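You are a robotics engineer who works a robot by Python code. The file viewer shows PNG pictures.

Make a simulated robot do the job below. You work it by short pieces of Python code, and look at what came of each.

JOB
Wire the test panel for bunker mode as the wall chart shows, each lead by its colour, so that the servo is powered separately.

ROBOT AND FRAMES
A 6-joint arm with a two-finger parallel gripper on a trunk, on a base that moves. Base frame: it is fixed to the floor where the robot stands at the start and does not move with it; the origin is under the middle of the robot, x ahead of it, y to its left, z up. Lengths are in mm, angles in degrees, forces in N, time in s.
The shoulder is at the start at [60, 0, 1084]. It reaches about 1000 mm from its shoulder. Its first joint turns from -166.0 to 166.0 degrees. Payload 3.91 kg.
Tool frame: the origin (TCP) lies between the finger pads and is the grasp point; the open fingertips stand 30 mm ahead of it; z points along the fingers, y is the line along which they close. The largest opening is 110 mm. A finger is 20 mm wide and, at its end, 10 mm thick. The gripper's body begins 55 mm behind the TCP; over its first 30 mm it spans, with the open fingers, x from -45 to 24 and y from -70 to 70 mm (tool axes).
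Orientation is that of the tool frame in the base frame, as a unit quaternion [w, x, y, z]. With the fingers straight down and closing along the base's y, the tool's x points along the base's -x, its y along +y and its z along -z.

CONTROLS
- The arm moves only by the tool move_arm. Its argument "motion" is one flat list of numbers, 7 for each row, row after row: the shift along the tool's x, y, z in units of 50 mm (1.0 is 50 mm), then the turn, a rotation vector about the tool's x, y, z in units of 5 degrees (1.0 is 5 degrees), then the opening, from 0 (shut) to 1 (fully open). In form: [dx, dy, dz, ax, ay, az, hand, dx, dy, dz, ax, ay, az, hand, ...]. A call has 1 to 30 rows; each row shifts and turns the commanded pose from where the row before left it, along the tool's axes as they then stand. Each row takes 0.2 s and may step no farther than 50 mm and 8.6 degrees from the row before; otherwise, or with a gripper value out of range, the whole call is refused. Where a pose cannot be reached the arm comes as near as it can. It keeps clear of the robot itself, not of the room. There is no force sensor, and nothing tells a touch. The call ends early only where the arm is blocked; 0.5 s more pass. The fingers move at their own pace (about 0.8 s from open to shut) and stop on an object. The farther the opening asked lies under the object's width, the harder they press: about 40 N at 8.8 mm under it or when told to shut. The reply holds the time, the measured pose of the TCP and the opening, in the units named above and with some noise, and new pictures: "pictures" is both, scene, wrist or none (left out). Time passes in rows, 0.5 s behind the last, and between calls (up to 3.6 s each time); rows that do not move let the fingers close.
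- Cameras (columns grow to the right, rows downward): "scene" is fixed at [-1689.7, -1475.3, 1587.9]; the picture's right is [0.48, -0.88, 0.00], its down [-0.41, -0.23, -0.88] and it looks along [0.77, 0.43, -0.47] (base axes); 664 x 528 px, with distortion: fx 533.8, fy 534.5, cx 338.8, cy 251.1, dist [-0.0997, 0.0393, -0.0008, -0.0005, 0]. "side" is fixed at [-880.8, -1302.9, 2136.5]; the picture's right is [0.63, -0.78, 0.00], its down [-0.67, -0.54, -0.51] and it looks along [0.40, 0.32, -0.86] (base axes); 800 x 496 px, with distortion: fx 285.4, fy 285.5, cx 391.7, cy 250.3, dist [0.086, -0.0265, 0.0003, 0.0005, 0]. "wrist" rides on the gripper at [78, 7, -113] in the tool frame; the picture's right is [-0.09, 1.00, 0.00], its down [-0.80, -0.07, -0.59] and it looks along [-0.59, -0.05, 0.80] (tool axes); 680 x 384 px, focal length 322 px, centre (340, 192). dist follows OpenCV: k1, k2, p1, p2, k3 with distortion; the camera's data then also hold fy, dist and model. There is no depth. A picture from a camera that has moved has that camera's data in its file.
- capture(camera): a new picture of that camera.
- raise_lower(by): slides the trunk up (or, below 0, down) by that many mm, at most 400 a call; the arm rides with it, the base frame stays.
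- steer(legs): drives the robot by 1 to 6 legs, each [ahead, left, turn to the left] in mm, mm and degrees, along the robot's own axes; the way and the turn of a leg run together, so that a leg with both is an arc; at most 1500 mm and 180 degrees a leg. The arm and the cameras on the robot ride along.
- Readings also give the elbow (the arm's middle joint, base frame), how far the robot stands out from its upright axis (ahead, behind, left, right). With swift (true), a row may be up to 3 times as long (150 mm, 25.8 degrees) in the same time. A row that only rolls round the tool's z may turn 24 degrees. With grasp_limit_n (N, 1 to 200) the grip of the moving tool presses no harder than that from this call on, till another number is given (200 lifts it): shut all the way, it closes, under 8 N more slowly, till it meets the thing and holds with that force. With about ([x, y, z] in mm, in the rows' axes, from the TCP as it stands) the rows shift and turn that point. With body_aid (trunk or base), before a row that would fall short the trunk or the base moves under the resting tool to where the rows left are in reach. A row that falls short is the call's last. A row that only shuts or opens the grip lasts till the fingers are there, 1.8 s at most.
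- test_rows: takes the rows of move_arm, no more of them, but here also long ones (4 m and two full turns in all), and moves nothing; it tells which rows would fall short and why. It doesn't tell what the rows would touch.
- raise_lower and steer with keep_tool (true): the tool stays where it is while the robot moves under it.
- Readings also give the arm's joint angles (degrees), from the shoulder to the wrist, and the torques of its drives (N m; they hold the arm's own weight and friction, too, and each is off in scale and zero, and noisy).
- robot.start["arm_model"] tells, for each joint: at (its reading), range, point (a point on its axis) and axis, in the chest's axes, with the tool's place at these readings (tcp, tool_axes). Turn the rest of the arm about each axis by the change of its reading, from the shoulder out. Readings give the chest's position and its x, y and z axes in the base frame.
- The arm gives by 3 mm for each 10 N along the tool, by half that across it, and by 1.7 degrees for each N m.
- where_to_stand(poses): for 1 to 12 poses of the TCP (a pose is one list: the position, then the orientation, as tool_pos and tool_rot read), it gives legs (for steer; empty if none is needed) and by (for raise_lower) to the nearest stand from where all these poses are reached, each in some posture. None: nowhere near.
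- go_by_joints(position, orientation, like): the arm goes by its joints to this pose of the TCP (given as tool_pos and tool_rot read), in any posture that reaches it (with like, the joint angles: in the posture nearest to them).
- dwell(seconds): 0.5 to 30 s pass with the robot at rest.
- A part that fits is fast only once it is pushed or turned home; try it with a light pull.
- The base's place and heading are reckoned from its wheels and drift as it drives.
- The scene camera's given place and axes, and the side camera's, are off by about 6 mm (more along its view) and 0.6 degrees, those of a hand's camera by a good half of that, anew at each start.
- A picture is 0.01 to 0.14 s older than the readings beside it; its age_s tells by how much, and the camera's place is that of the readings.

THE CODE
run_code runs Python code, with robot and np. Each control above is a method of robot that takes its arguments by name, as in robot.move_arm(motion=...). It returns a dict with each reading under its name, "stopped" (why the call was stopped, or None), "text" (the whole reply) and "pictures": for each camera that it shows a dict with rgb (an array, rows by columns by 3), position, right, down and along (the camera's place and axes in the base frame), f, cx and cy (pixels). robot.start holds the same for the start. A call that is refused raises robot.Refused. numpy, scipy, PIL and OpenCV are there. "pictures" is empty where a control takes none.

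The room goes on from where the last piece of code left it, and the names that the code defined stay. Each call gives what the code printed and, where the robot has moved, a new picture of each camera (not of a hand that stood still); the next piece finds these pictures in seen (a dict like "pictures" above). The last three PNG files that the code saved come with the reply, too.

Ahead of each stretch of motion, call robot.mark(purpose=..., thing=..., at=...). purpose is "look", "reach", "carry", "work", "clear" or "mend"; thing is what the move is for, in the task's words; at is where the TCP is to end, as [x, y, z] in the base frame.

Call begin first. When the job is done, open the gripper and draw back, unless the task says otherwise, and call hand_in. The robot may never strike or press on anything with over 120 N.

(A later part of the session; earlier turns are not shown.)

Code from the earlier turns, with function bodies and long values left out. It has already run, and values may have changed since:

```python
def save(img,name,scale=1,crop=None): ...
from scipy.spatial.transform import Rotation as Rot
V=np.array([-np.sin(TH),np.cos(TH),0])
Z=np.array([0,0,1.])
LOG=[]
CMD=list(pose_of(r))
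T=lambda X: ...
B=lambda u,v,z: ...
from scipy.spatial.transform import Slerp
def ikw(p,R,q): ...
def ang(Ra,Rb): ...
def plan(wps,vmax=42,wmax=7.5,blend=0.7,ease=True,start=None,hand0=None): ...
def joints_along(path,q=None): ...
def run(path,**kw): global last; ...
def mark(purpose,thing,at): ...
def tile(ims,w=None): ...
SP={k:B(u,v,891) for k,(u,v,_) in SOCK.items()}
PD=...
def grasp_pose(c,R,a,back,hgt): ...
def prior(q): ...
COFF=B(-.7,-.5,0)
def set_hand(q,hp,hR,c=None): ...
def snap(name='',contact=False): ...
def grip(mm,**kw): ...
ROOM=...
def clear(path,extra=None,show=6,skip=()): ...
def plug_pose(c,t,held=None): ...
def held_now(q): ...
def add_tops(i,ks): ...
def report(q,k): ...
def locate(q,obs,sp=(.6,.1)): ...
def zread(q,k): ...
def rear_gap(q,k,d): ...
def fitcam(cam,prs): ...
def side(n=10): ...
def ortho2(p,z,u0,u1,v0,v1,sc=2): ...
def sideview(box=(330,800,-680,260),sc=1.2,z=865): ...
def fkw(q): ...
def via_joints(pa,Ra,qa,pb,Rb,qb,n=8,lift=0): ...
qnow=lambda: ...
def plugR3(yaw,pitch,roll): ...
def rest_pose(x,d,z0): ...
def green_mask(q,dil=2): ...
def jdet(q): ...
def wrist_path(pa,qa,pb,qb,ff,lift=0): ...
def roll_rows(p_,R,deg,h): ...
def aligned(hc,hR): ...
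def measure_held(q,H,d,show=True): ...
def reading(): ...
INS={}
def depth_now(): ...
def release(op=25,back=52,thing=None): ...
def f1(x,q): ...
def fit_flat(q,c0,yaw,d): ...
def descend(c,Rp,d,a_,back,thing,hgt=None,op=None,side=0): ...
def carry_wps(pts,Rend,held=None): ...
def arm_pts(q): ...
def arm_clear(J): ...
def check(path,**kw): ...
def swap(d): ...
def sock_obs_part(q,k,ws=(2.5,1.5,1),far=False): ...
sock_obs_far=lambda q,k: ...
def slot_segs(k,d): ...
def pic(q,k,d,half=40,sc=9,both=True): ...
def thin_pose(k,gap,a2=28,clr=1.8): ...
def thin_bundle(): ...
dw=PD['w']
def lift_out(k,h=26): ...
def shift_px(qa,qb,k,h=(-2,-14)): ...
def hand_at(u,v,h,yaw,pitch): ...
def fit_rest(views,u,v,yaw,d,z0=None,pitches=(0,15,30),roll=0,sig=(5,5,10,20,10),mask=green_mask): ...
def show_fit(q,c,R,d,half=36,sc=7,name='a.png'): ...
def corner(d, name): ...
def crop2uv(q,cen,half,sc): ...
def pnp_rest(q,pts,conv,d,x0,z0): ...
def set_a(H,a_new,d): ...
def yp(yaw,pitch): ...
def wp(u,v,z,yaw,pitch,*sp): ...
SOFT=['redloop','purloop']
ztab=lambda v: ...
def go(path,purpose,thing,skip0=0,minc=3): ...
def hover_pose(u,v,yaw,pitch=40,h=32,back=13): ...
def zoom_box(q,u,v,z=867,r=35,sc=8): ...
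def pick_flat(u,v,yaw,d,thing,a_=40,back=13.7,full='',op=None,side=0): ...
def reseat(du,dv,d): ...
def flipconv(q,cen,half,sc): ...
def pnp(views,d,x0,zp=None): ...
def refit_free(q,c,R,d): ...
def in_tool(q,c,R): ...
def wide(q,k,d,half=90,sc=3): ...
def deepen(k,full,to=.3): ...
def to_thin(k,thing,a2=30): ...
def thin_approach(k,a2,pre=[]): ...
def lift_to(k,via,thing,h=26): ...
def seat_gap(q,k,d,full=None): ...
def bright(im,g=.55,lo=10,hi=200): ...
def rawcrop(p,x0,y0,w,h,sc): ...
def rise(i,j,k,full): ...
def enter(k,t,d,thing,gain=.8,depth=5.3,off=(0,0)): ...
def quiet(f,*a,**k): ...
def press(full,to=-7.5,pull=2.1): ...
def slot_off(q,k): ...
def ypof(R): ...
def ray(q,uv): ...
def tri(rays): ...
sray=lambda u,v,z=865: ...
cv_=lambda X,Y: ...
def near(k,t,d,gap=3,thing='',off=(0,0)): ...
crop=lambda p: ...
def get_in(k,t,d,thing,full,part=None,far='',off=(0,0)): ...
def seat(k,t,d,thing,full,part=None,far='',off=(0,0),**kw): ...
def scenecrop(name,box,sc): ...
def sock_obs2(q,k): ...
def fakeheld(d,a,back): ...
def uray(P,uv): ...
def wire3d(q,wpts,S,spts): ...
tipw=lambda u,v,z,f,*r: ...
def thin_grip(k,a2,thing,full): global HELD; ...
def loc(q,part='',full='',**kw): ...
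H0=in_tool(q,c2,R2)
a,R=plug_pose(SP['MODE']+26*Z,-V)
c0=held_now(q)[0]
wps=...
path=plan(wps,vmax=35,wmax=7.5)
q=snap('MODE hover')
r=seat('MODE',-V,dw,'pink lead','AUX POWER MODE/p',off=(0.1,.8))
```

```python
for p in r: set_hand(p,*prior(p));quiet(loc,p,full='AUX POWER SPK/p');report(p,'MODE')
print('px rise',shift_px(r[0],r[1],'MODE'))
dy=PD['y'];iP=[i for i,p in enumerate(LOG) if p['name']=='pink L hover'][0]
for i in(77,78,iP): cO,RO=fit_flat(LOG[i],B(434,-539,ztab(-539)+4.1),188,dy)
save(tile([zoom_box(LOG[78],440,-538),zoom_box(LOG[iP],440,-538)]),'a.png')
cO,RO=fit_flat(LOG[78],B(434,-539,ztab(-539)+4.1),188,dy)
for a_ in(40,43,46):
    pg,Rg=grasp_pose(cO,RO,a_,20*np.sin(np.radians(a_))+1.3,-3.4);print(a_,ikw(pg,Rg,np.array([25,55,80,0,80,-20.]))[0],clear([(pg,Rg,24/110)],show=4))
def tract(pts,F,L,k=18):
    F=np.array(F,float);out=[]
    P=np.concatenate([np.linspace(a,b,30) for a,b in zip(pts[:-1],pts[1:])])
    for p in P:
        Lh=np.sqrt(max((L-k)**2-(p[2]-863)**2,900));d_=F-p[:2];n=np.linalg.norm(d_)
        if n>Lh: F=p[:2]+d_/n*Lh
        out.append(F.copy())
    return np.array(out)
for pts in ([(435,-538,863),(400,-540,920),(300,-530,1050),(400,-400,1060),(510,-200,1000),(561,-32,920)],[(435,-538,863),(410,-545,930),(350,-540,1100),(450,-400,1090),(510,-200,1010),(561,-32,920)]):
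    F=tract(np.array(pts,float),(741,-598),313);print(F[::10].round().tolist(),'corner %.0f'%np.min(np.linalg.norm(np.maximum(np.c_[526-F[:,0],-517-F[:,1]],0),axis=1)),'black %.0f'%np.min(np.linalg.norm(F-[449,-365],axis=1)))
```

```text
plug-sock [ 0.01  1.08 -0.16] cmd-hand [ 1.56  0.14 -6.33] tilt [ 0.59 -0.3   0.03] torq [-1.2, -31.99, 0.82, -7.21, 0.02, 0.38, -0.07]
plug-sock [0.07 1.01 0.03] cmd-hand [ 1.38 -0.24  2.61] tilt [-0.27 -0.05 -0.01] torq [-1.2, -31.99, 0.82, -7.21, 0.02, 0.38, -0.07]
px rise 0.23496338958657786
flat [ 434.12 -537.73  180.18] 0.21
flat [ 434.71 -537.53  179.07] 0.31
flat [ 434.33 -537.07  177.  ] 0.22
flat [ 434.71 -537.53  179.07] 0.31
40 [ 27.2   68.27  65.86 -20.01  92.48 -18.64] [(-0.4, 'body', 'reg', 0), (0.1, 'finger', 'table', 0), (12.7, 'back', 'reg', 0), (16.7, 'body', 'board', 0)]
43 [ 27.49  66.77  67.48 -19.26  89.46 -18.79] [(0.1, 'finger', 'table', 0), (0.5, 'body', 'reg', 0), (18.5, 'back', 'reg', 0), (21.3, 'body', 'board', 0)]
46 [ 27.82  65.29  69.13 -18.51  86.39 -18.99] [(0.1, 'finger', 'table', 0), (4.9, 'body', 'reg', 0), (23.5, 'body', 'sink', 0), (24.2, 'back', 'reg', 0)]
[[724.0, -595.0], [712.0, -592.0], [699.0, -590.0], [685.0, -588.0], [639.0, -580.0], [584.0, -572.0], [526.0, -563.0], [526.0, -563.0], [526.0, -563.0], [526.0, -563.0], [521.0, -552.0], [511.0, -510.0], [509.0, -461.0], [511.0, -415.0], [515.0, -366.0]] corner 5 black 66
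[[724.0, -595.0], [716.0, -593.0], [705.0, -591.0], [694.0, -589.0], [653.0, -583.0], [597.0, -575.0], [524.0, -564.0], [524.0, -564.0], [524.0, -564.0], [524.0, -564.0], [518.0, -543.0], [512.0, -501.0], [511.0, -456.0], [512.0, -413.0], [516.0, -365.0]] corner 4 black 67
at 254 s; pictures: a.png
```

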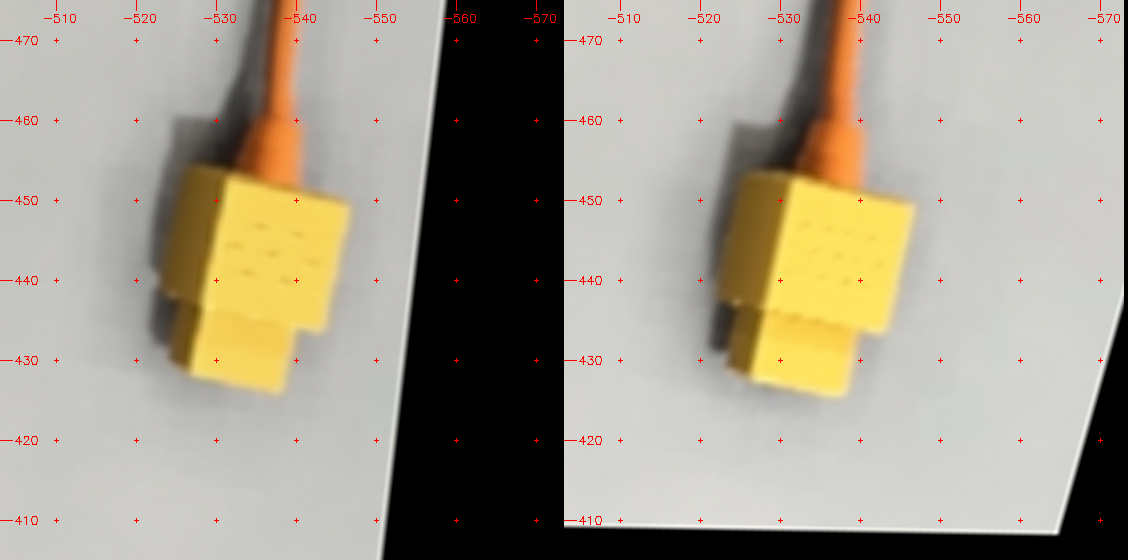

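```python
for i in(78,iP): cO,RO=fit_flat(LOG[i],B(434.7,-535.8,ztab(-536)+4.1),168.5,dy)
pg,Rg=grasp_pose(cO,RO,40,14.4,-3.4);print(clear([(pg,Rg,24/110)],show=4))
ROOM['pinloop']=(655,740,-362,-235,800,1030);SOFT.append('pinloop')
lead=[(435,-536,863),(405,-530,910),(280,-520,1040),(370,-380,1040),(455,-200,985),(490,-70,945),(561,-32,920)]
for k_ in(20,45):
    F=tract(np.array(lead,float),(741,-598),313,k_);print(F[::12].round().tolist(),F[-1].round(),'corner %.0f'%np.min(np.linalg.norm(np.maximum(np.c_[526-F[:,0],-517-F[:,1]],0),axis=1)),'black %.0f'%np.min(np.linalg.norm(F-[449,-365],axis=1)))
a0=INS['pc']+INS['home']*Z;Rr=INS['Rc'];w1=a0-52*Rr[:,2]
ph,Rh=hover_pose(*T(cO)[:2],168.5,41)
sl=Slerp([0,1],Rot.from_matrix([Rr,Rh]));print(ang(Rr,Rh))
wps=[(w1,Rr,None,.8),(B(600,-345,985),sl(.2).as_matrix(),None),(B(500,-480,975),sl(.75).as_matrix(),None),(ph+B(0,3,22),Rh,27/110),(ph,Rh,None,.6)]
path=plan(wps,start=(a0,Rr),hand0=22/110,wmax=8);check(path,skip=SOFT)
Hf=fakeheld(dy,40,14.4);a,R=plug_pose(SP['SWOUT']+28*Z,-V,Hf);sl=Slerp([0,1],Rot.from_matrix([Rg,R]))
w2=[(B(*p_)-sl(f).as_matrix()@Hf[0],sl(f).as_matrix(),None) for p_,f in zip(lead[1:-1],(0,.15,.4,.75,.95))]+[(a,R,None,.5)]
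path=plan(w2,start=(pg,Rg),hand0=0,vmax=45);q0=ikw(pg,Rg,np.array([25,55,80,0,80,-20.]))[0]
for a_,R_,h in path: q0,ok=ikw(a_,R_,q0);print(q0.round(),ok,end=' | ')
```

```text
flat [ 434.89 -535.27  167.69] 0.26
flat [ 434.61 -535.22  167.89] 0.22
[(-2.1, 'body', 'reg', 0), (0.1, 'finger', 'table', 0), (12.9, 'back', 'reg', 0), (16.7, 'body', 'board', 0)]
[[722.0, -594.0], [709.0, -592.0], [695.0, -589.0], [658.0, -581.0], [587.0, -569.0], [511.0, -556.0], [511.0, -556.0], [511.0, -556.0], [508.0, -552.0], [493.0, -514.0], [484.0, -465.0], [481.0, -419.0], [480.0, -372.0], [481.0, -344.0], [484.0, -327.0]] [ 488. -310.] corner 30 black 32
[[698.0, -589.0], [685.0, -587.0], [670.0, -584.0], [632.0, -576.0], [560.0, -563.0], [479.0, -550.0], [479.0, -550.0], [479.0, -550.0], [472.0, -536.0], [460.0, -492.0], [456.0, -439.0], [457.0, -392.0], [461.0, -344.0], [464.0, -316.0], [468.0, -297.0]] [ 474. -279.] corner 40 black 10
126.0274477570263
20 rows; nan 0 end q [ 30.  66.  63. -14.  98. -14.] margin [134.  52.  60. 125.  16.  51.] forearm: wall 23, above 1015 -26
  clear [(13.5, 'finger', 'ctrl', 0), (20.6, 'finger', 'spk', 0), (28.6, 'body', 'reg', 19), (31.4, 'finger', 'table', 19)]
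[ 30.  67.  64. -14.  97. -14.] True | [ 31.  61.  70. -15.  96. -16.] True | [ 33.  55.  76. -15.  94. -20.] True | [ 34.  48.  82. -16.  92. -25.] True | [ 36.  42.  87. -17.  91. -31.] True | [ 37.  37.  90. -16.  90. -37.] True | [ 35.  33.  92. -13.  89. -41.] True | [ 31.  31.  94.  -9.  88. -45.] True | [ 27.  29.  95.  -4.  86. -49.] True | [ 24.  27.  95.  -0.  85. -52.] True | [ 20.  26.  96.   4.  82. -56.] True | [ 17.  25.  98.   8.  79. -61.] True | [ 15.  25.  99.  12.  75. -66.] True | [ 12.  26. 100.  17.  72. -71.] True | [  9.  26. 100.  21.  68. -77.] True | [  7.  27. 100.  26.  65. -84.] True | [  4.  29. 101.  31.  61. -91.] True | [  0.  31. 101.  37.  58. -98.] True | [  -2.   33.  101.   43.   55. -106.] True | [  -5.   36.   99.   48.   54. -112.] True | [  -6.   38.   96.   49.   54. -114.] True | [  -6.   41.   93.   50.   54. -116.] True | [  -7.   43.   90.   51.   54. -117.] True | [  -7.   44.   89.   51.   55. -117.] True |
at 254 s; pictures: none, as the robot has not moved
```

```python
for a_ in(43,44,45,46):
    pg,Rg=grasp_pose(cO,RO,a_,20*np.sin(np.radians(a_))+1.3,-3.4);print(a_,clear([(pg,Rg,24/110)],show=2))
w1,Rr=release(op=22,back=52)
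ph,Rh=hover_pose(*T(cO)[:2],168,45.5)
sl=Slerp([0,1],Rot.from_matrix([Rr,Rh]))
path=plan([(w1,Rr,None,.8),(B(600,-345,985),sl(.2).as_matrix(),None),(B(500,-480,975),sl(.75).as_matrix(),None),(ph+B(0,3,22),Rh,27/110),(ph,Rh,None,.6)],wmax=8)
ok,cl=check(path,skip=SOFT);assert ok and cl>5
mark('clear','pink lead',path[2][0]);run(path[:3]);mark('reach','orange lead',ph);run(path[3:])
q=snap('orange hover');save(zoom_box(q,442,-537),'a.png')
save(tile([scenecrop('scene',(320,80,420,170),9),scenecrop('side',(380,85,470,175),9)]),'b.png')
```

```text
43 [(0.1, 'finger', 'table', 0), (0.3, 'body', 'reg', 0)]
44 [(0.1, 'finger', 'table', 0), (1.8, 'body', 'reg', 0)]
45 [(0.1, 'finger', 'table', 0), (3.3, 'body', 'reg', 0)]
46 [(0.1, 'finger', 'table', 0), (4.7, 'body', 'reg', 0)]
t 255.0 at [ 663.64 -274.73  922.3 ] err [-0.67 -0.61 -0.06] deg 0.17 open 21.7 stopped None q [  14.9   58.6   63.9   40.    73.9 -122.2] chestz 1084.9
20 rows; nan 0 end q [ 30.  64.  65. -13.  94. -14.] margin [134.  54.  60. 125.  21.  51.] forearm: wall 23, above 1015 -12
  clear [(13.5, 'finger', 'ctrl', 0), (20.6, 'finger', 'spk', 0), (31.4, 'finger', 'table', 19), (34.4, 'finger', 'board', 0)]
t 256.1 at [ 645.94 -317.36  963.8 ] err [-2.2  -1.39 -3.39] deg 0.27 open 21.7 stopped None q [  18.2   53.9   64.4   35.5   77.7 -115.9] chestz 1084.9
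t 260.0 at [ 460.93 -541.93  918.2 ] err [-0.69 -1.62 -1.41] deg 0.15 open 26.6 stopped None q [ 30.3  63.6  65.8 -12.9  93.3 -14.2] chestz 1085.8
at 260 s; pictures: scene, wrist, side, a.png, b.png
```

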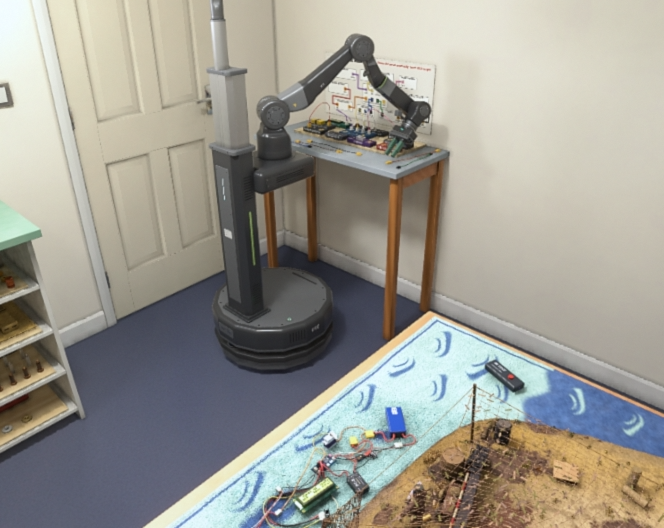

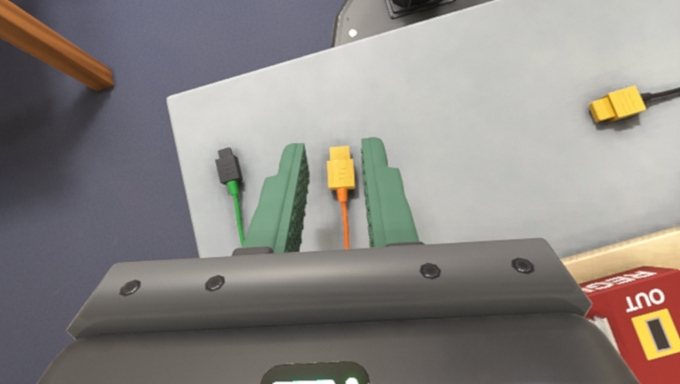

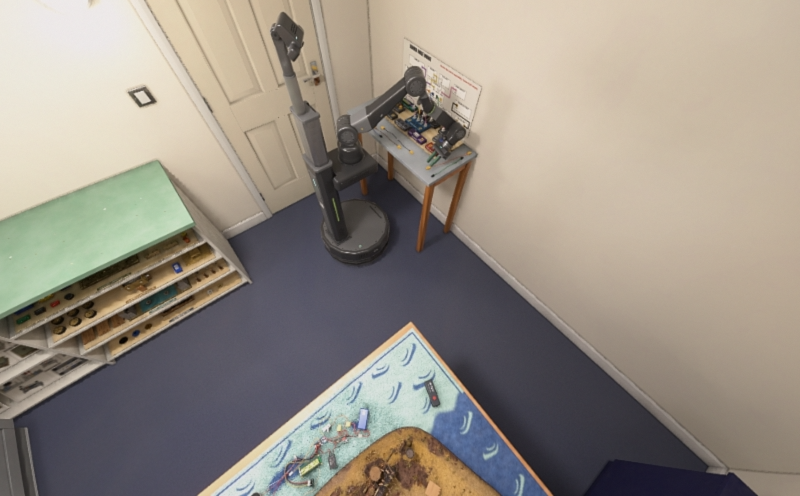

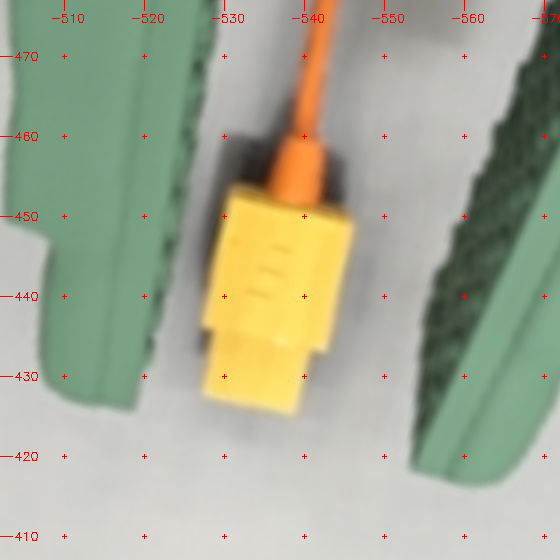

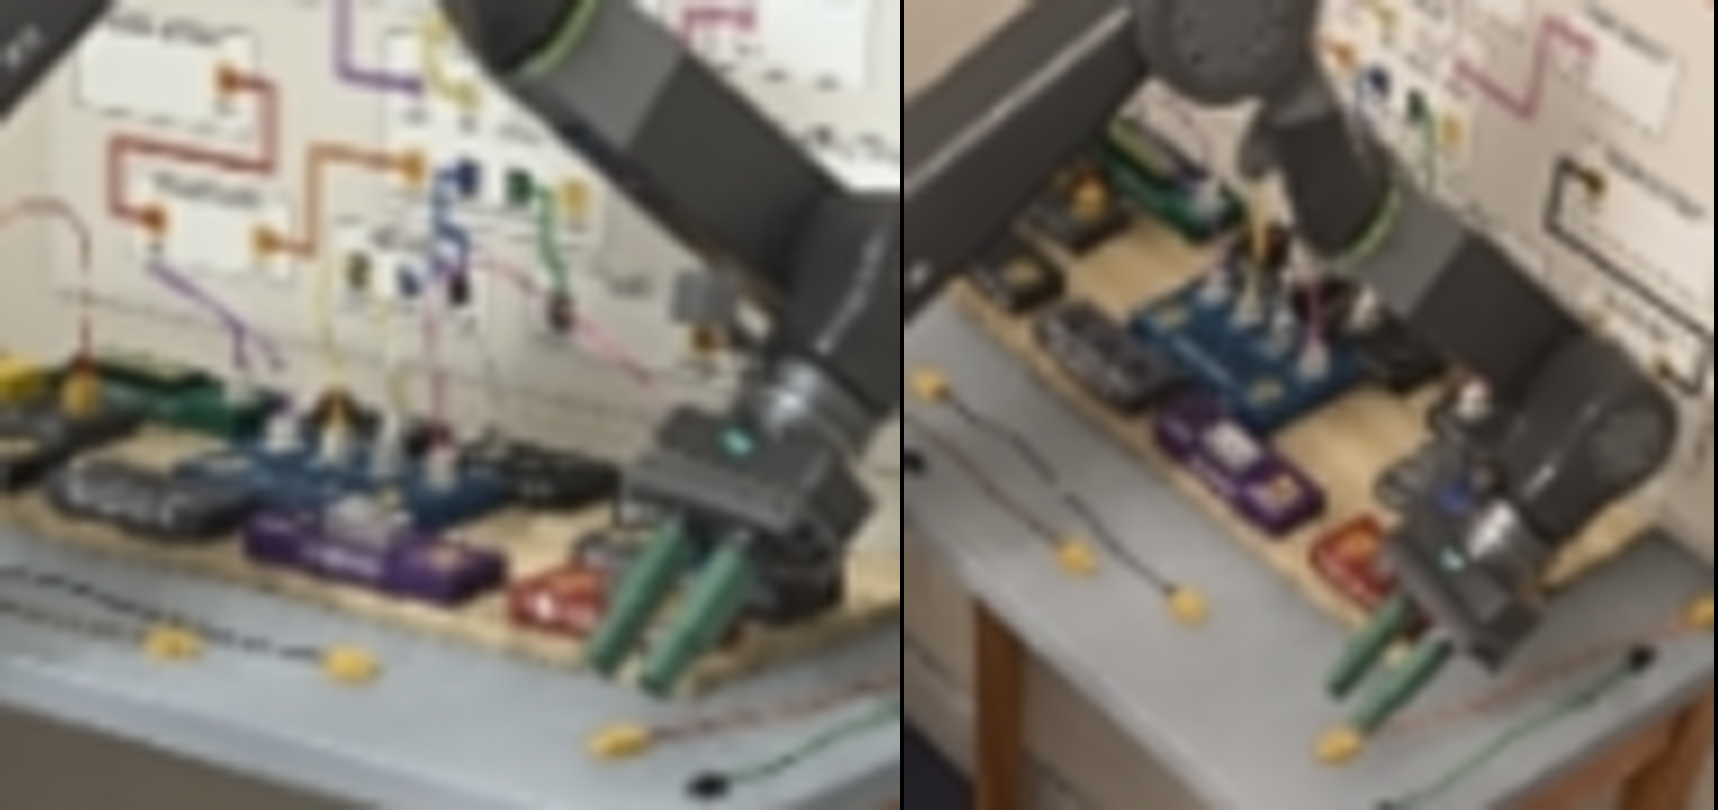

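```python
qOH=q
HELD=pick_flat(434.3,-535.2,168,dy,'orange lead',a_=45.5,back=15.5)
save(tile([zoom_box(qOH,425,-603,867,25,12),zoom_box(LOG[-1],425,-603,867,25,12)]),'b.png')
```

```text
flat [ 434.44 -534.82  167.96] 0.20
  clear [(0.1, 'finger', 'table', 0), (4.0, 'body', 'reg', 0), (23.3, 'back', 'reg', 0)]
t 261.2 at [ 462.66 -541.02  888.6 ] err [-1.33 -1.09 -0.12] deg 0.10 open 23.7 stopped None q [ 30.2  66.8  64.8 -12.8  91.4 -13.7] chestz 1085.9
flat [ 434.69 -534.6   168.16] 0.18
apex height 1.0 clear 0.7 side 0.6
t 262.4 at [ 463.47 -541.85  888.5 ] err [-0.52 -1.93 -0.22] deg 0.09 open 14.4 stopped None q [ 30.2  66.7  64.8 -12.8  91.3 -13.6] chestz 1085.8
nose [ 0.14 -0.13 12.16] e 0.07 rear [0.56]
held [ 2.93  0.03 38.33] a=45.4 finger clearance 0.8
at 262 s; pictures: scene, wrist, side, a.png, b.png
```

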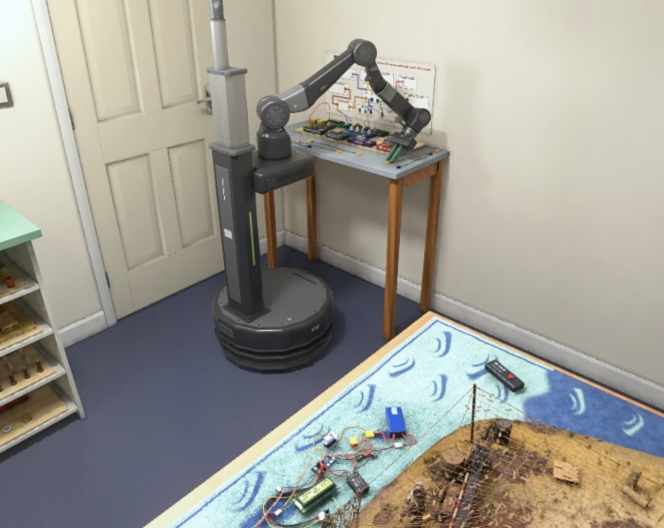

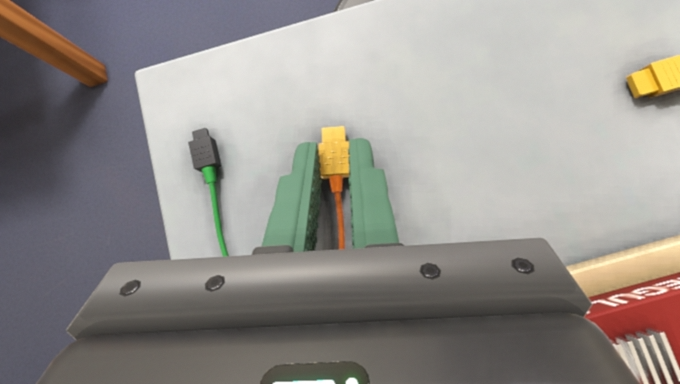

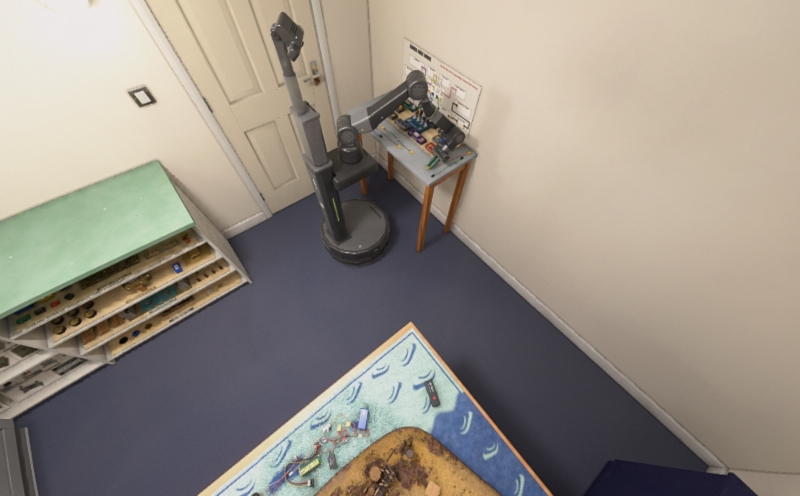

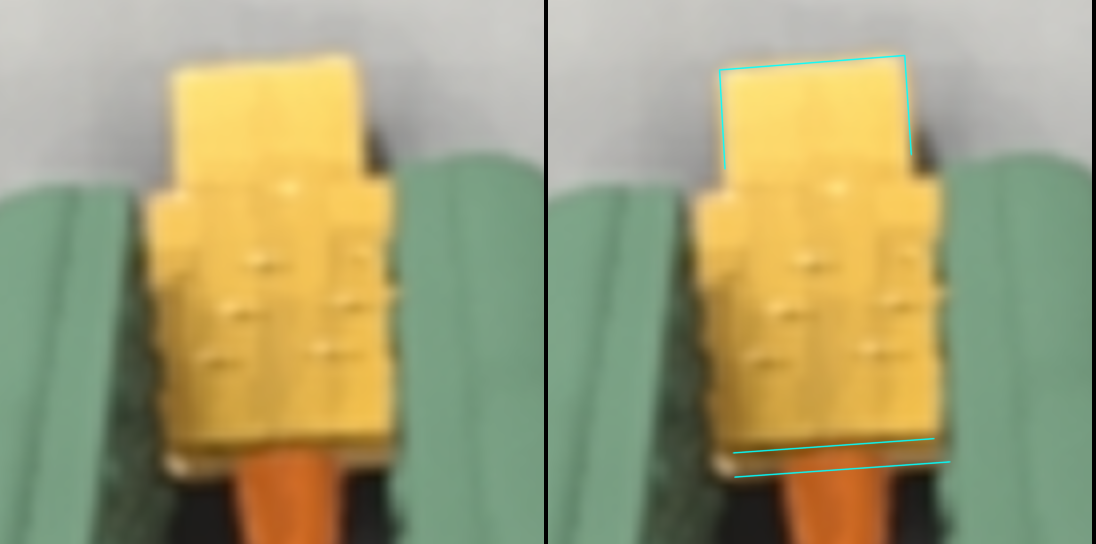

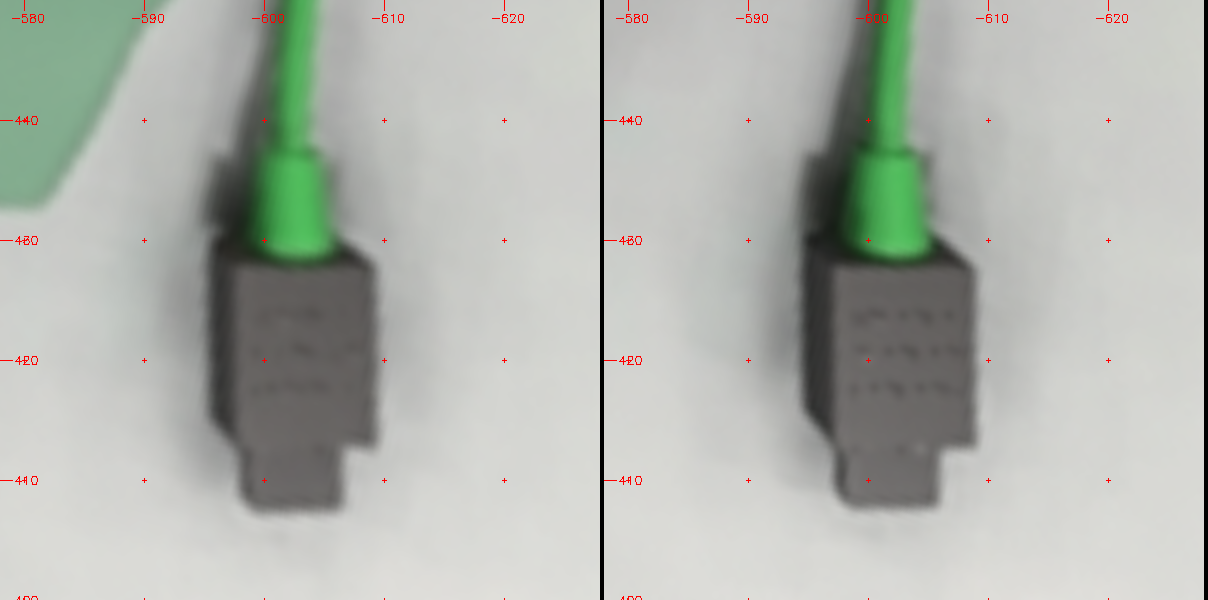

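```python
a,R=plug_pose(SP['SWOUT']+28*Z,-V);c0=held_now(LOG[-1])[0]
wps=carry_wps([(c0+B(-8,1,22),0,.6),(B(385,-527,935),.03),(B(275,-520,1040),.15),(B(375,-380,1040),.4),(B(460,-200,985),.75),(B(492,-70,945),.95),(B(550,-36,930),1)],R)+[(a-COFF,R,None,.5)]
path=plan(wps,vmax=44,wmax=7.8)
go(path,'carry','orange lead',1)
q=snap('SWOUT hover');save(sideview(),'b.png')
save(tile([scenecrop('scene',(300,80,420,170),8),scenecrop('side',(365,85,465,175),8)]),'c.png')
```

```text
22 rows; nan 0 end q [  -5.   46.   88.   57.   58. -123.] margin [126.  57.  51. 107.  24.  49.] forearm: wall 118, above 1015 -2
  clear [(28.6, 'finger', 'swmod', 21), (39.1, 'finger', 'table', 0), (39.7, 'finger', 'toggle', 21)]
  soft [(10.4, 'finger', 'redloop', 21), (27.8, 'back', 'purloop', 21), (28.8, 'body', 'purloop', 21)]
t 267.5 at [559.34 -56.39 948.6 ] err [-2.85  0.39 -0.2 ] deg 0.17 open 14.4 stopped None q [  -4.5   46.    88.5   57.    57.9 -123.2] chestz 1085.3
at 269 s; pictures: scene, wrist, side, b.png, c.png
```

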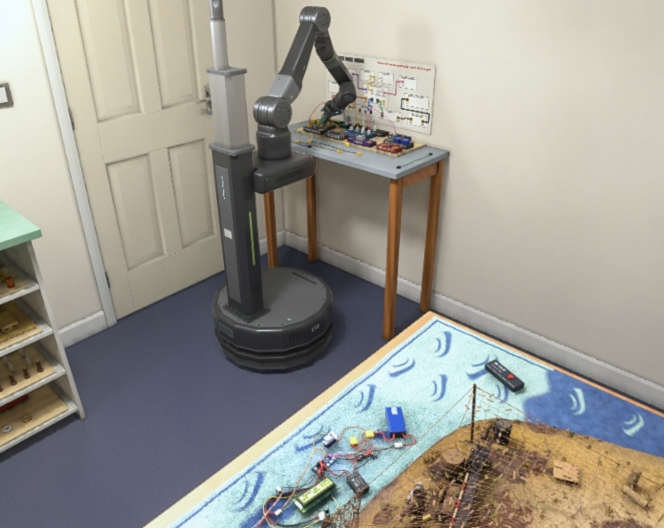

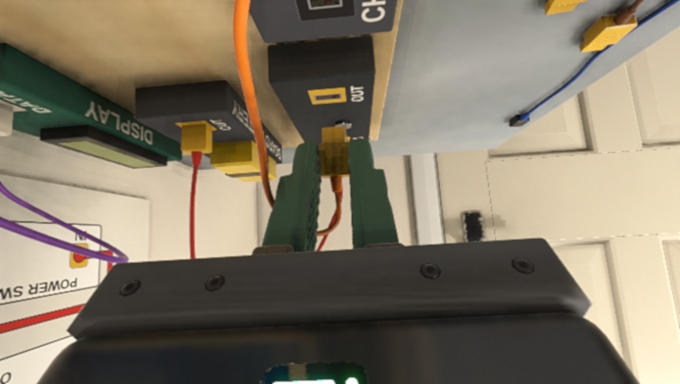

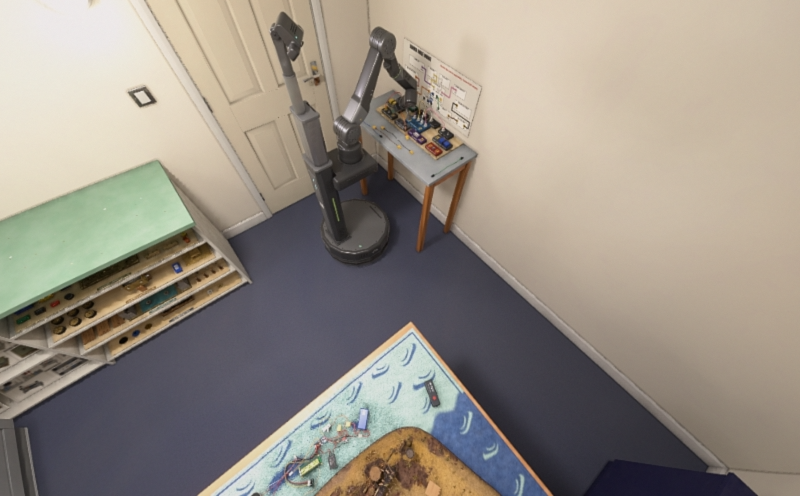

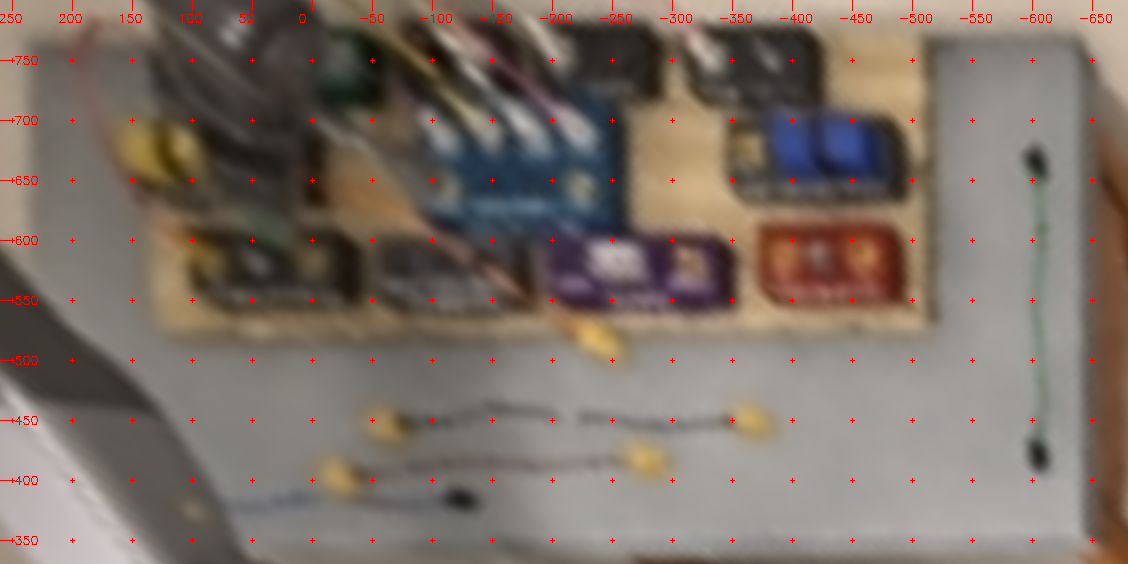

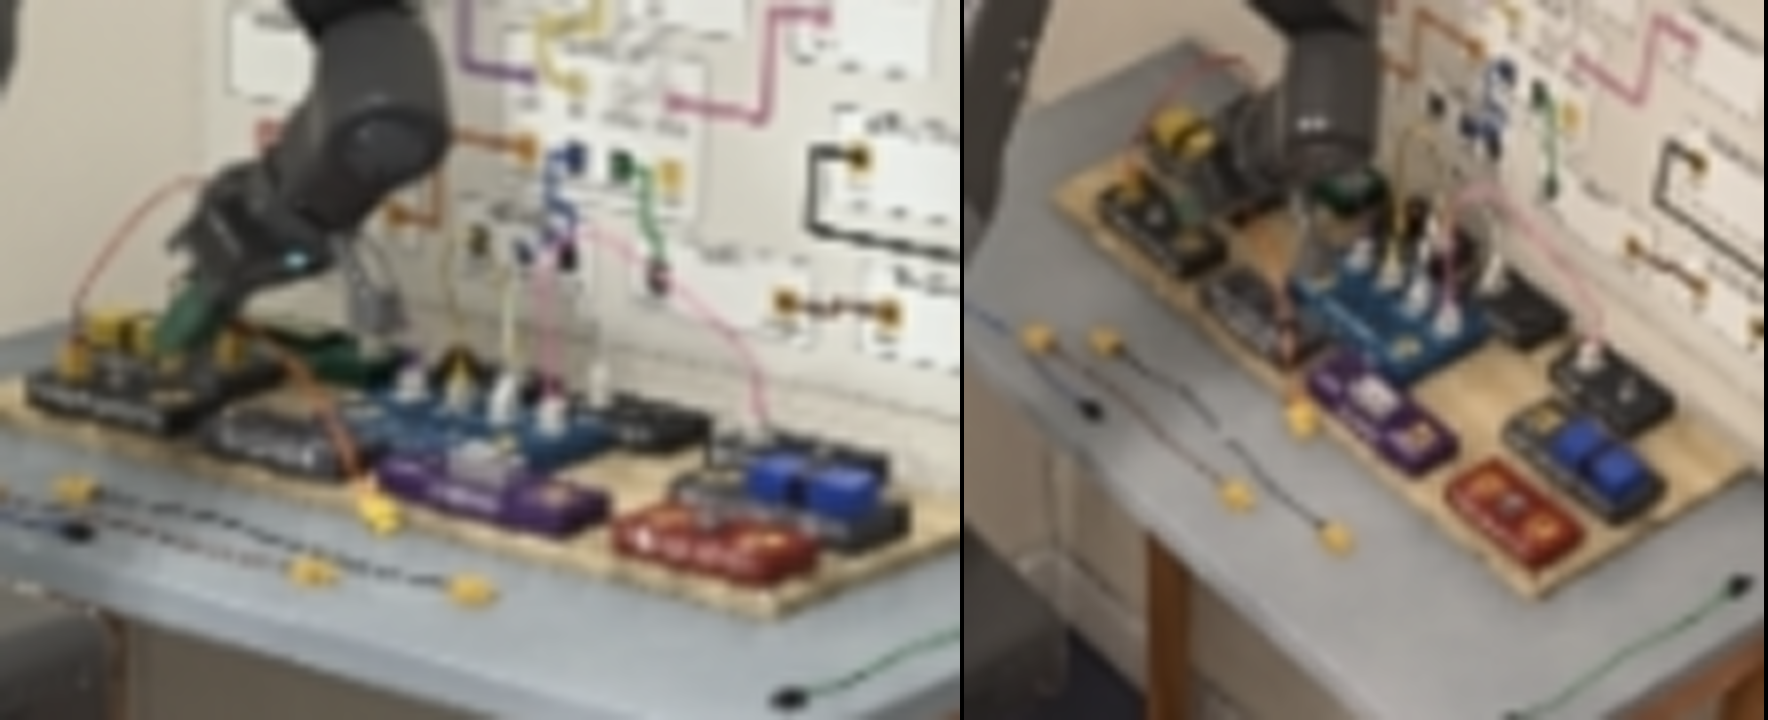

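```python
loc(q,full='SWOUT BAT/p',keep=False);report(q,'SWOUT');print(slot_off(q,'SWOUT'))
save(tile([wide(q,'SWOUT',dy,60,6),pic(q,'SWOUT',dy,40,9,False)]),'a.png')
```

```text
loc res {'SWOUT': [0.0, 0.0], 'BAT': [-0.0, -0.0]} shift [-0.68 -0.34 -0.3 ]
plug-sock [-1.83  0.19 27.  ] cmd-hand [2.58 0.29 0.99] tilt [-0.03 -0.02 -0.08] torq [-0.6, -23.39, 0.86, -3.39, -0.13, 0.16, -0.07]
[0.1  0.94 6.55 2.61]
at 269 s; pictures: a.png
```

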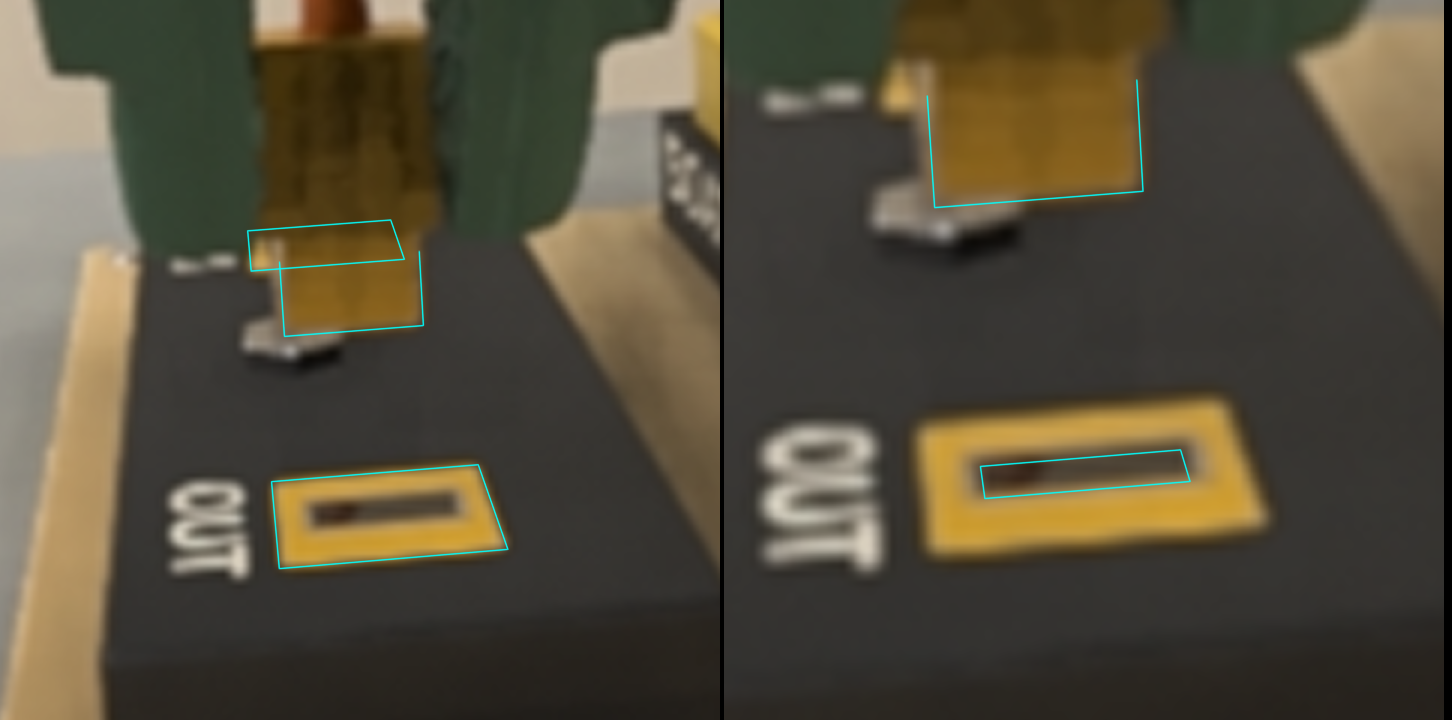

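```python
r=seat('SWOUT',-V,dy,'orange lead','CH1 BAT/p',off=(0.1,.9))
```

```text
t 269.5 at [560.51 -56.12 931.6 ] err [-3.   -0.1  -1.25] deg 0.26 open 14.4 stopped None q [  -4.5   48.1   88.2   57.9   56.9 -124.9] chestz 1085.3
loc res {'CH1': [0.1, -0.0], 'SWOUT': [-0.2, 0.1], 'BAT': [0.0, -0.0]} shift [-0.63  0.22  0.61]
plug-sock [-0.58  1.47 11.29] cmd-hand [ 2.67 -0.21  0.76] tilt [-0.03 -0.03 -0.22] torq [-1.52, -23.21, 0.81, -3.84, -0.17, 0.32, -0.02]
t 271.4 at [563.33 -56.8  926.4 ] err [-0.71 -0.32  1.26] deg 0.43 open 14.4 stopped None q [  -4.2   49.1   87.8   58.5   57.1 -125.8] chestz 1085.3
   plug-sock [2.13 0.79 5.87] cmd 3.7 torq [ -0.02 -20.68  -3.03  -0.93  -0.85  -0.13]
loc res {'CH1': [0.0, 0.0], 'BAT': [-0.0, -0.0]} shift [-1.77 -0.15  0.58]
plug-sock [0.36 0.65 5.8 ] cmd-hand [ 2.19  0.38 -1.27] tilt [ 0.41  0.06 -0.11] torq [-0.02, -20.68, 0.87, -3.03, -0.93, -0.85, -0.13]
t 272.4 at [561.71 -56.46 920.3 ] err [-2.33  0.03  6.36] deg 0.85 open 14.4 stopped None q [  -3.9   50.2   87.7   59.4   57.  -127.1] chestz 1084.7
plug-sock [ 0.16  1.1  -0.55] cmd-hand [ 2.48  0.18 -5.89] tilt [ 0.9  -0.12 -0.16] torq [1.3, -12.28, 0.63, 0.69, -2.97, -2.28, -0.23]
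t 273.3 at [561.72 -56.04 920.7 ] err [-2.33  0.44 -2.28] deg 0.14 open 14.4 stopped None q [  -4.3   49.6   88.    58.7   56.4 -126.3] chestz 1085.4
plug-sock [ 0.18  0.98 -0.49] cmd-hand [ 2.44 -0.1   2.72] tilt [ 0.1  -0.04 -0.17] torq [-0.02, -26.18, 0.72, -3.52, -0.43, 0.49, -0.01]
rose by 0.06 hm -0.6
at 273 s; pictures: scene, wrist, side, a.png
```

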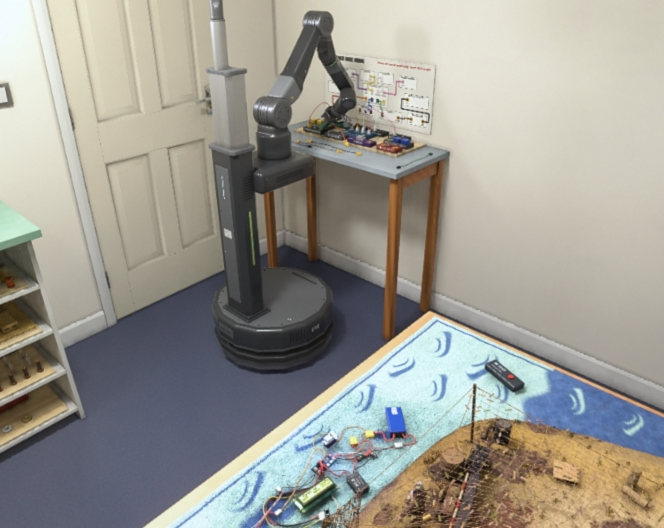

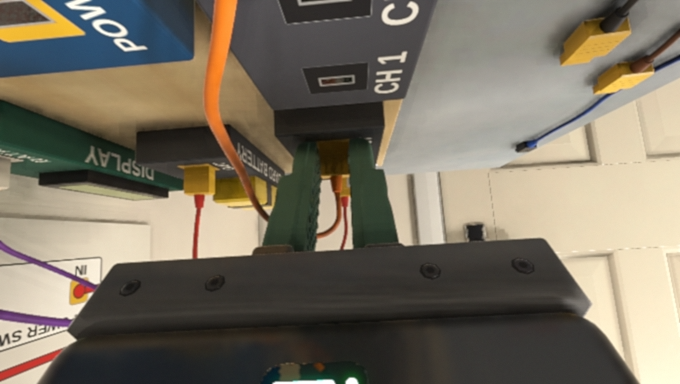

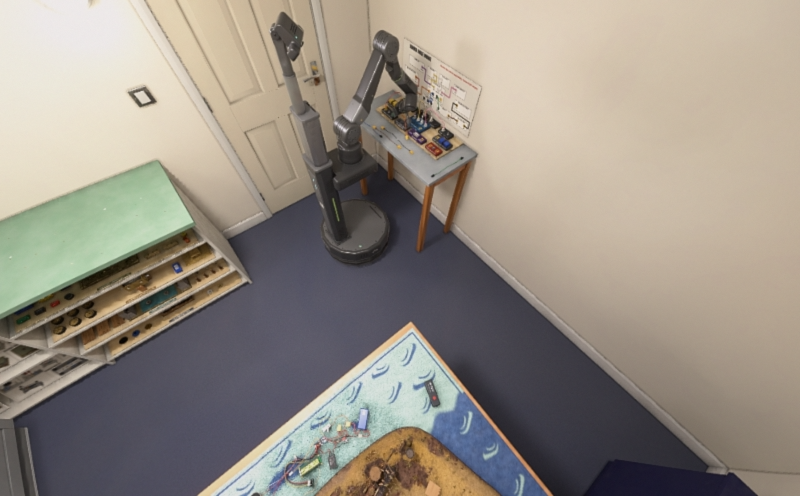

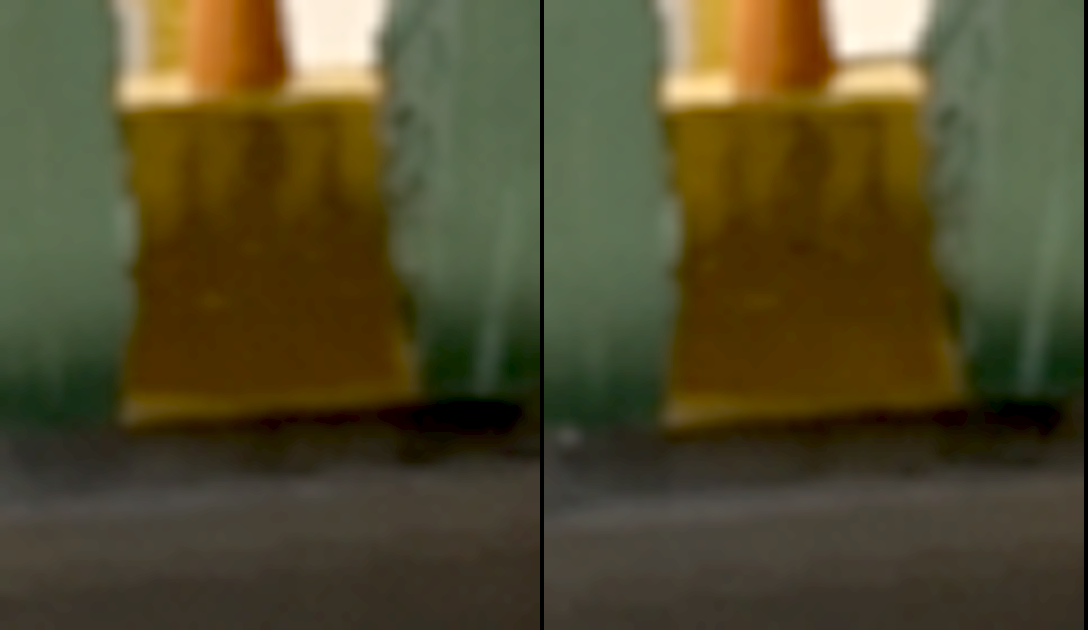

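```python
save(sideview((430,660,-320,-40),4),'a.png')
save(tile([scenecrop('scene',(330,115,380,160),16),scenecrop('side',(390,115,435,160),16)]),'b.png')
```

```text
at 273 s; pictures: a.png, b.png
```

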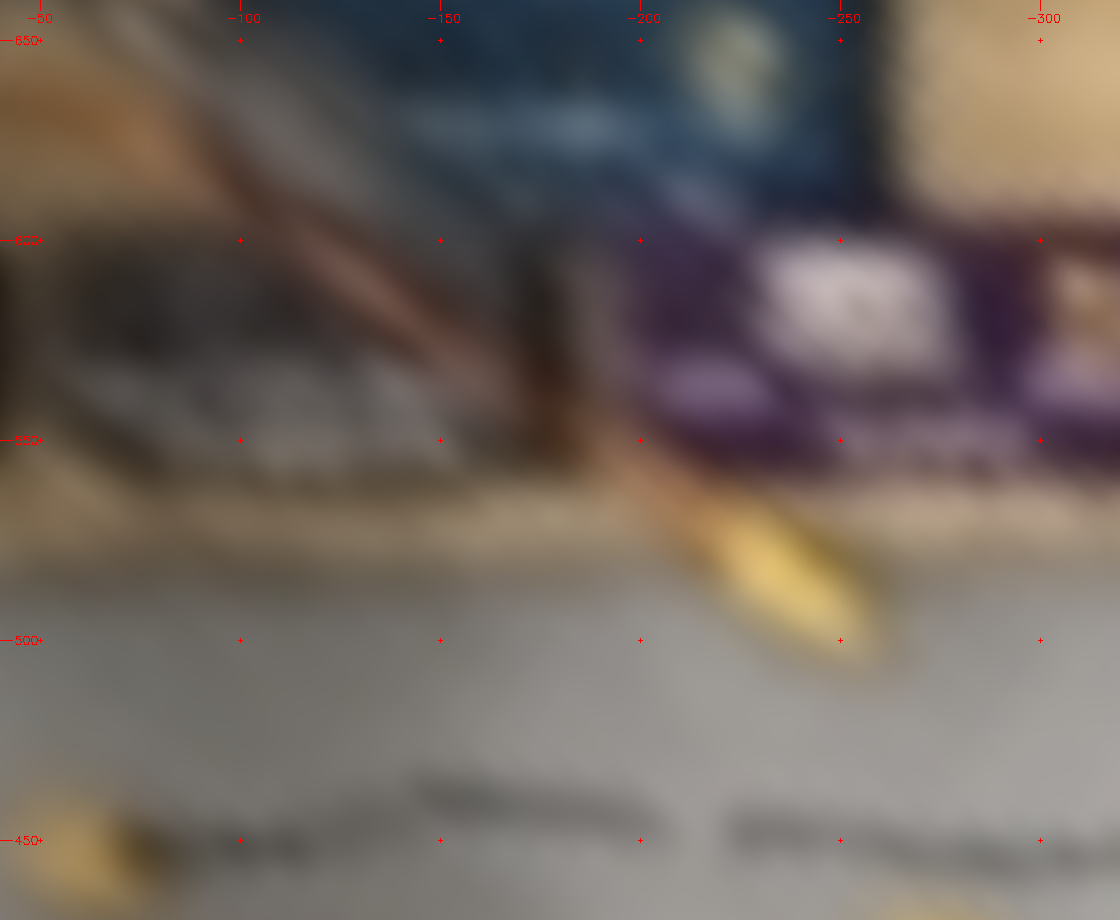

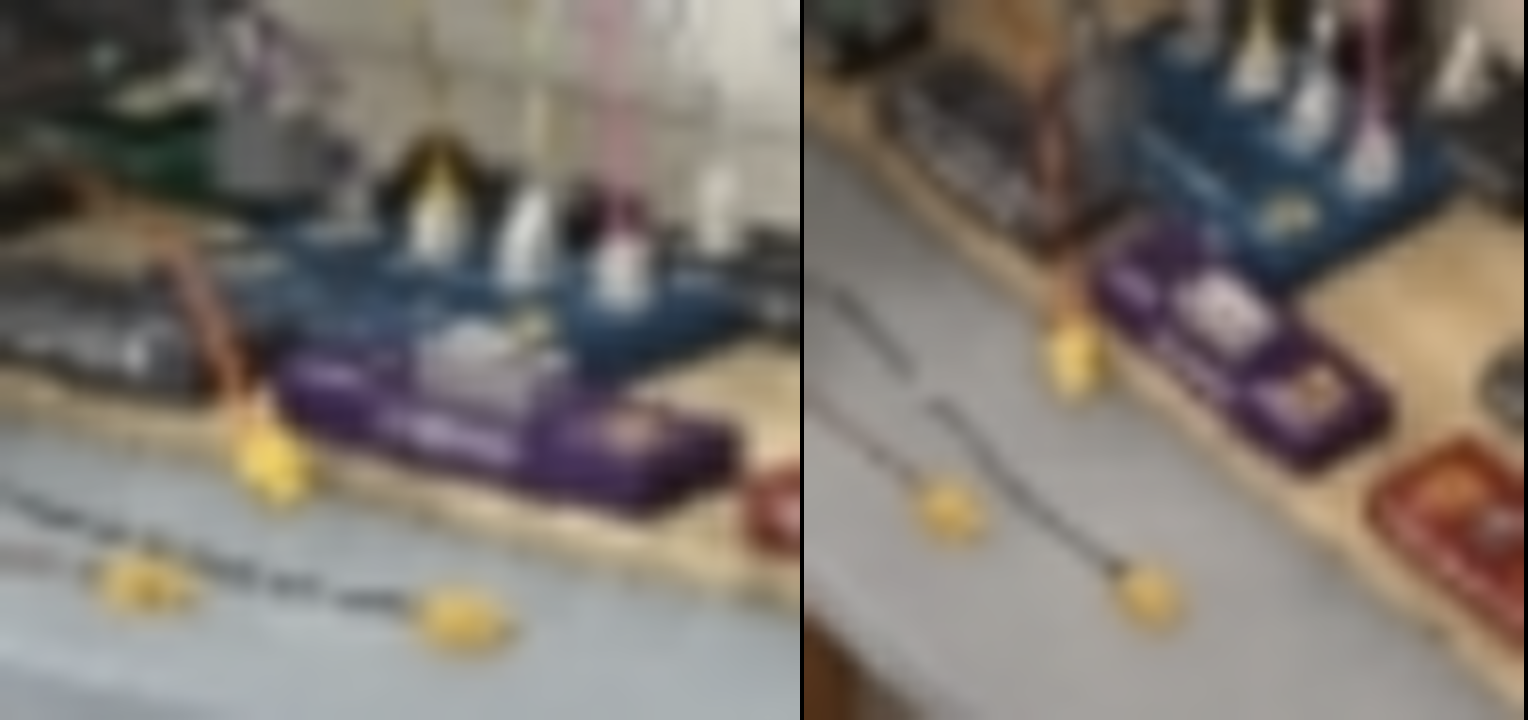

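```python
a0=INS['pc']+INS['home']*Z;Rr=INS['Rc'];w1=a0-50*Rr[:,2]
ph,Rh=hover_pose(507,-247,-122,66,h=44)
sl=Slerp([0,1],Rot.from_matrix([Rr,Rh]));print(ang(Rr,Rh))
wps=[(w1,Rr,None,.8),(B(530,-150,985),sl(.4).as_matrix(),None),(ph+B(-3,5,22),sl(.93).as_matrix(),28/110),(ph,Rh,None,.6)]
path=plan(wps,start=(a0,Rr),hand0=24/110,wmax=8);ok,cl=check(path,skip=SOFT);print(clear(path,skip=[k for k in ROOM if k not in SOFT],show=4));print(joints_along(path).round()[::2]);assert ok and cl>5
w1,Rr=release(op=24,back=50);path=plan(wps,wmax=8)
mark('clear','orange lead',path[2][0]);run(path[:3]);mark('reach','orange lead',ph);run(path[3:])
q=snap('orange 2 hover');save(zoom_box(q,512,-240,868),'a.png')
```

```text
75.66023765249115
13 rows; nan 0 end q [-13.  44.  99. -21.  56. -31.] margin [151.  70.  52. 107.  56.  47.] forearm: wall 119, above 1015 28
  clear [(11.2, 'finger', 'servo', 12), (12.2, 'finger', 'swmod', 0), (17.0, 'finger', 'svbody', 12), (23.8, 'finger', 'horn', 12)]
[(21.7, 'finger', 'redloop', 0), (25.8, 'back', 'purloop', 0), (26.9, 'body', 'purloop', 0), (30.8, 'back', 'whiloop', 0)]
[[  -3.   48.   88.   57.   58. -125.]
 [  -1.   43.   90.   49.   58. -116.]
 [  -4.   37.   94.   33.   52.  -97.]
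 [  -8.   34.   97.   16.   50.  -76.]
 [ -10.   36.   99.   -1.   50.  -57.]
 [ -12.   40.  100.  -15.   54.  -40.]
 [ -13.   44.   99.  -21.   56.  -31.]]
t 274.2 at [562.1  -56.78 920.6 ] err [-1.95 -0.3  -0.28] deg 0.26 open 23.9 stopped None q [  -4.3   49.7   87.7   58.2   56.6 -126.3] chestz 1085.8
t 275.3 at [ 554.65 -105.95  962.3 ] err [-1.69 -1.15  0.25] deg 0.42 open 23.8 stopped None q [  -1.5   42.5   90.1   48.5   57.2 -116.7] chestz 1085.8
t 277.7 at [ 512.77 -234.38  933.5 ] err [-3.45 -1.51 -1.17] deg 0.31 open 28.3 stopped None q [-12.6  44.2  99.8 -21.   54.6 -30.7] chestz 1085.8
at 278 s; pictures: scene, wrist, side, a.png
```

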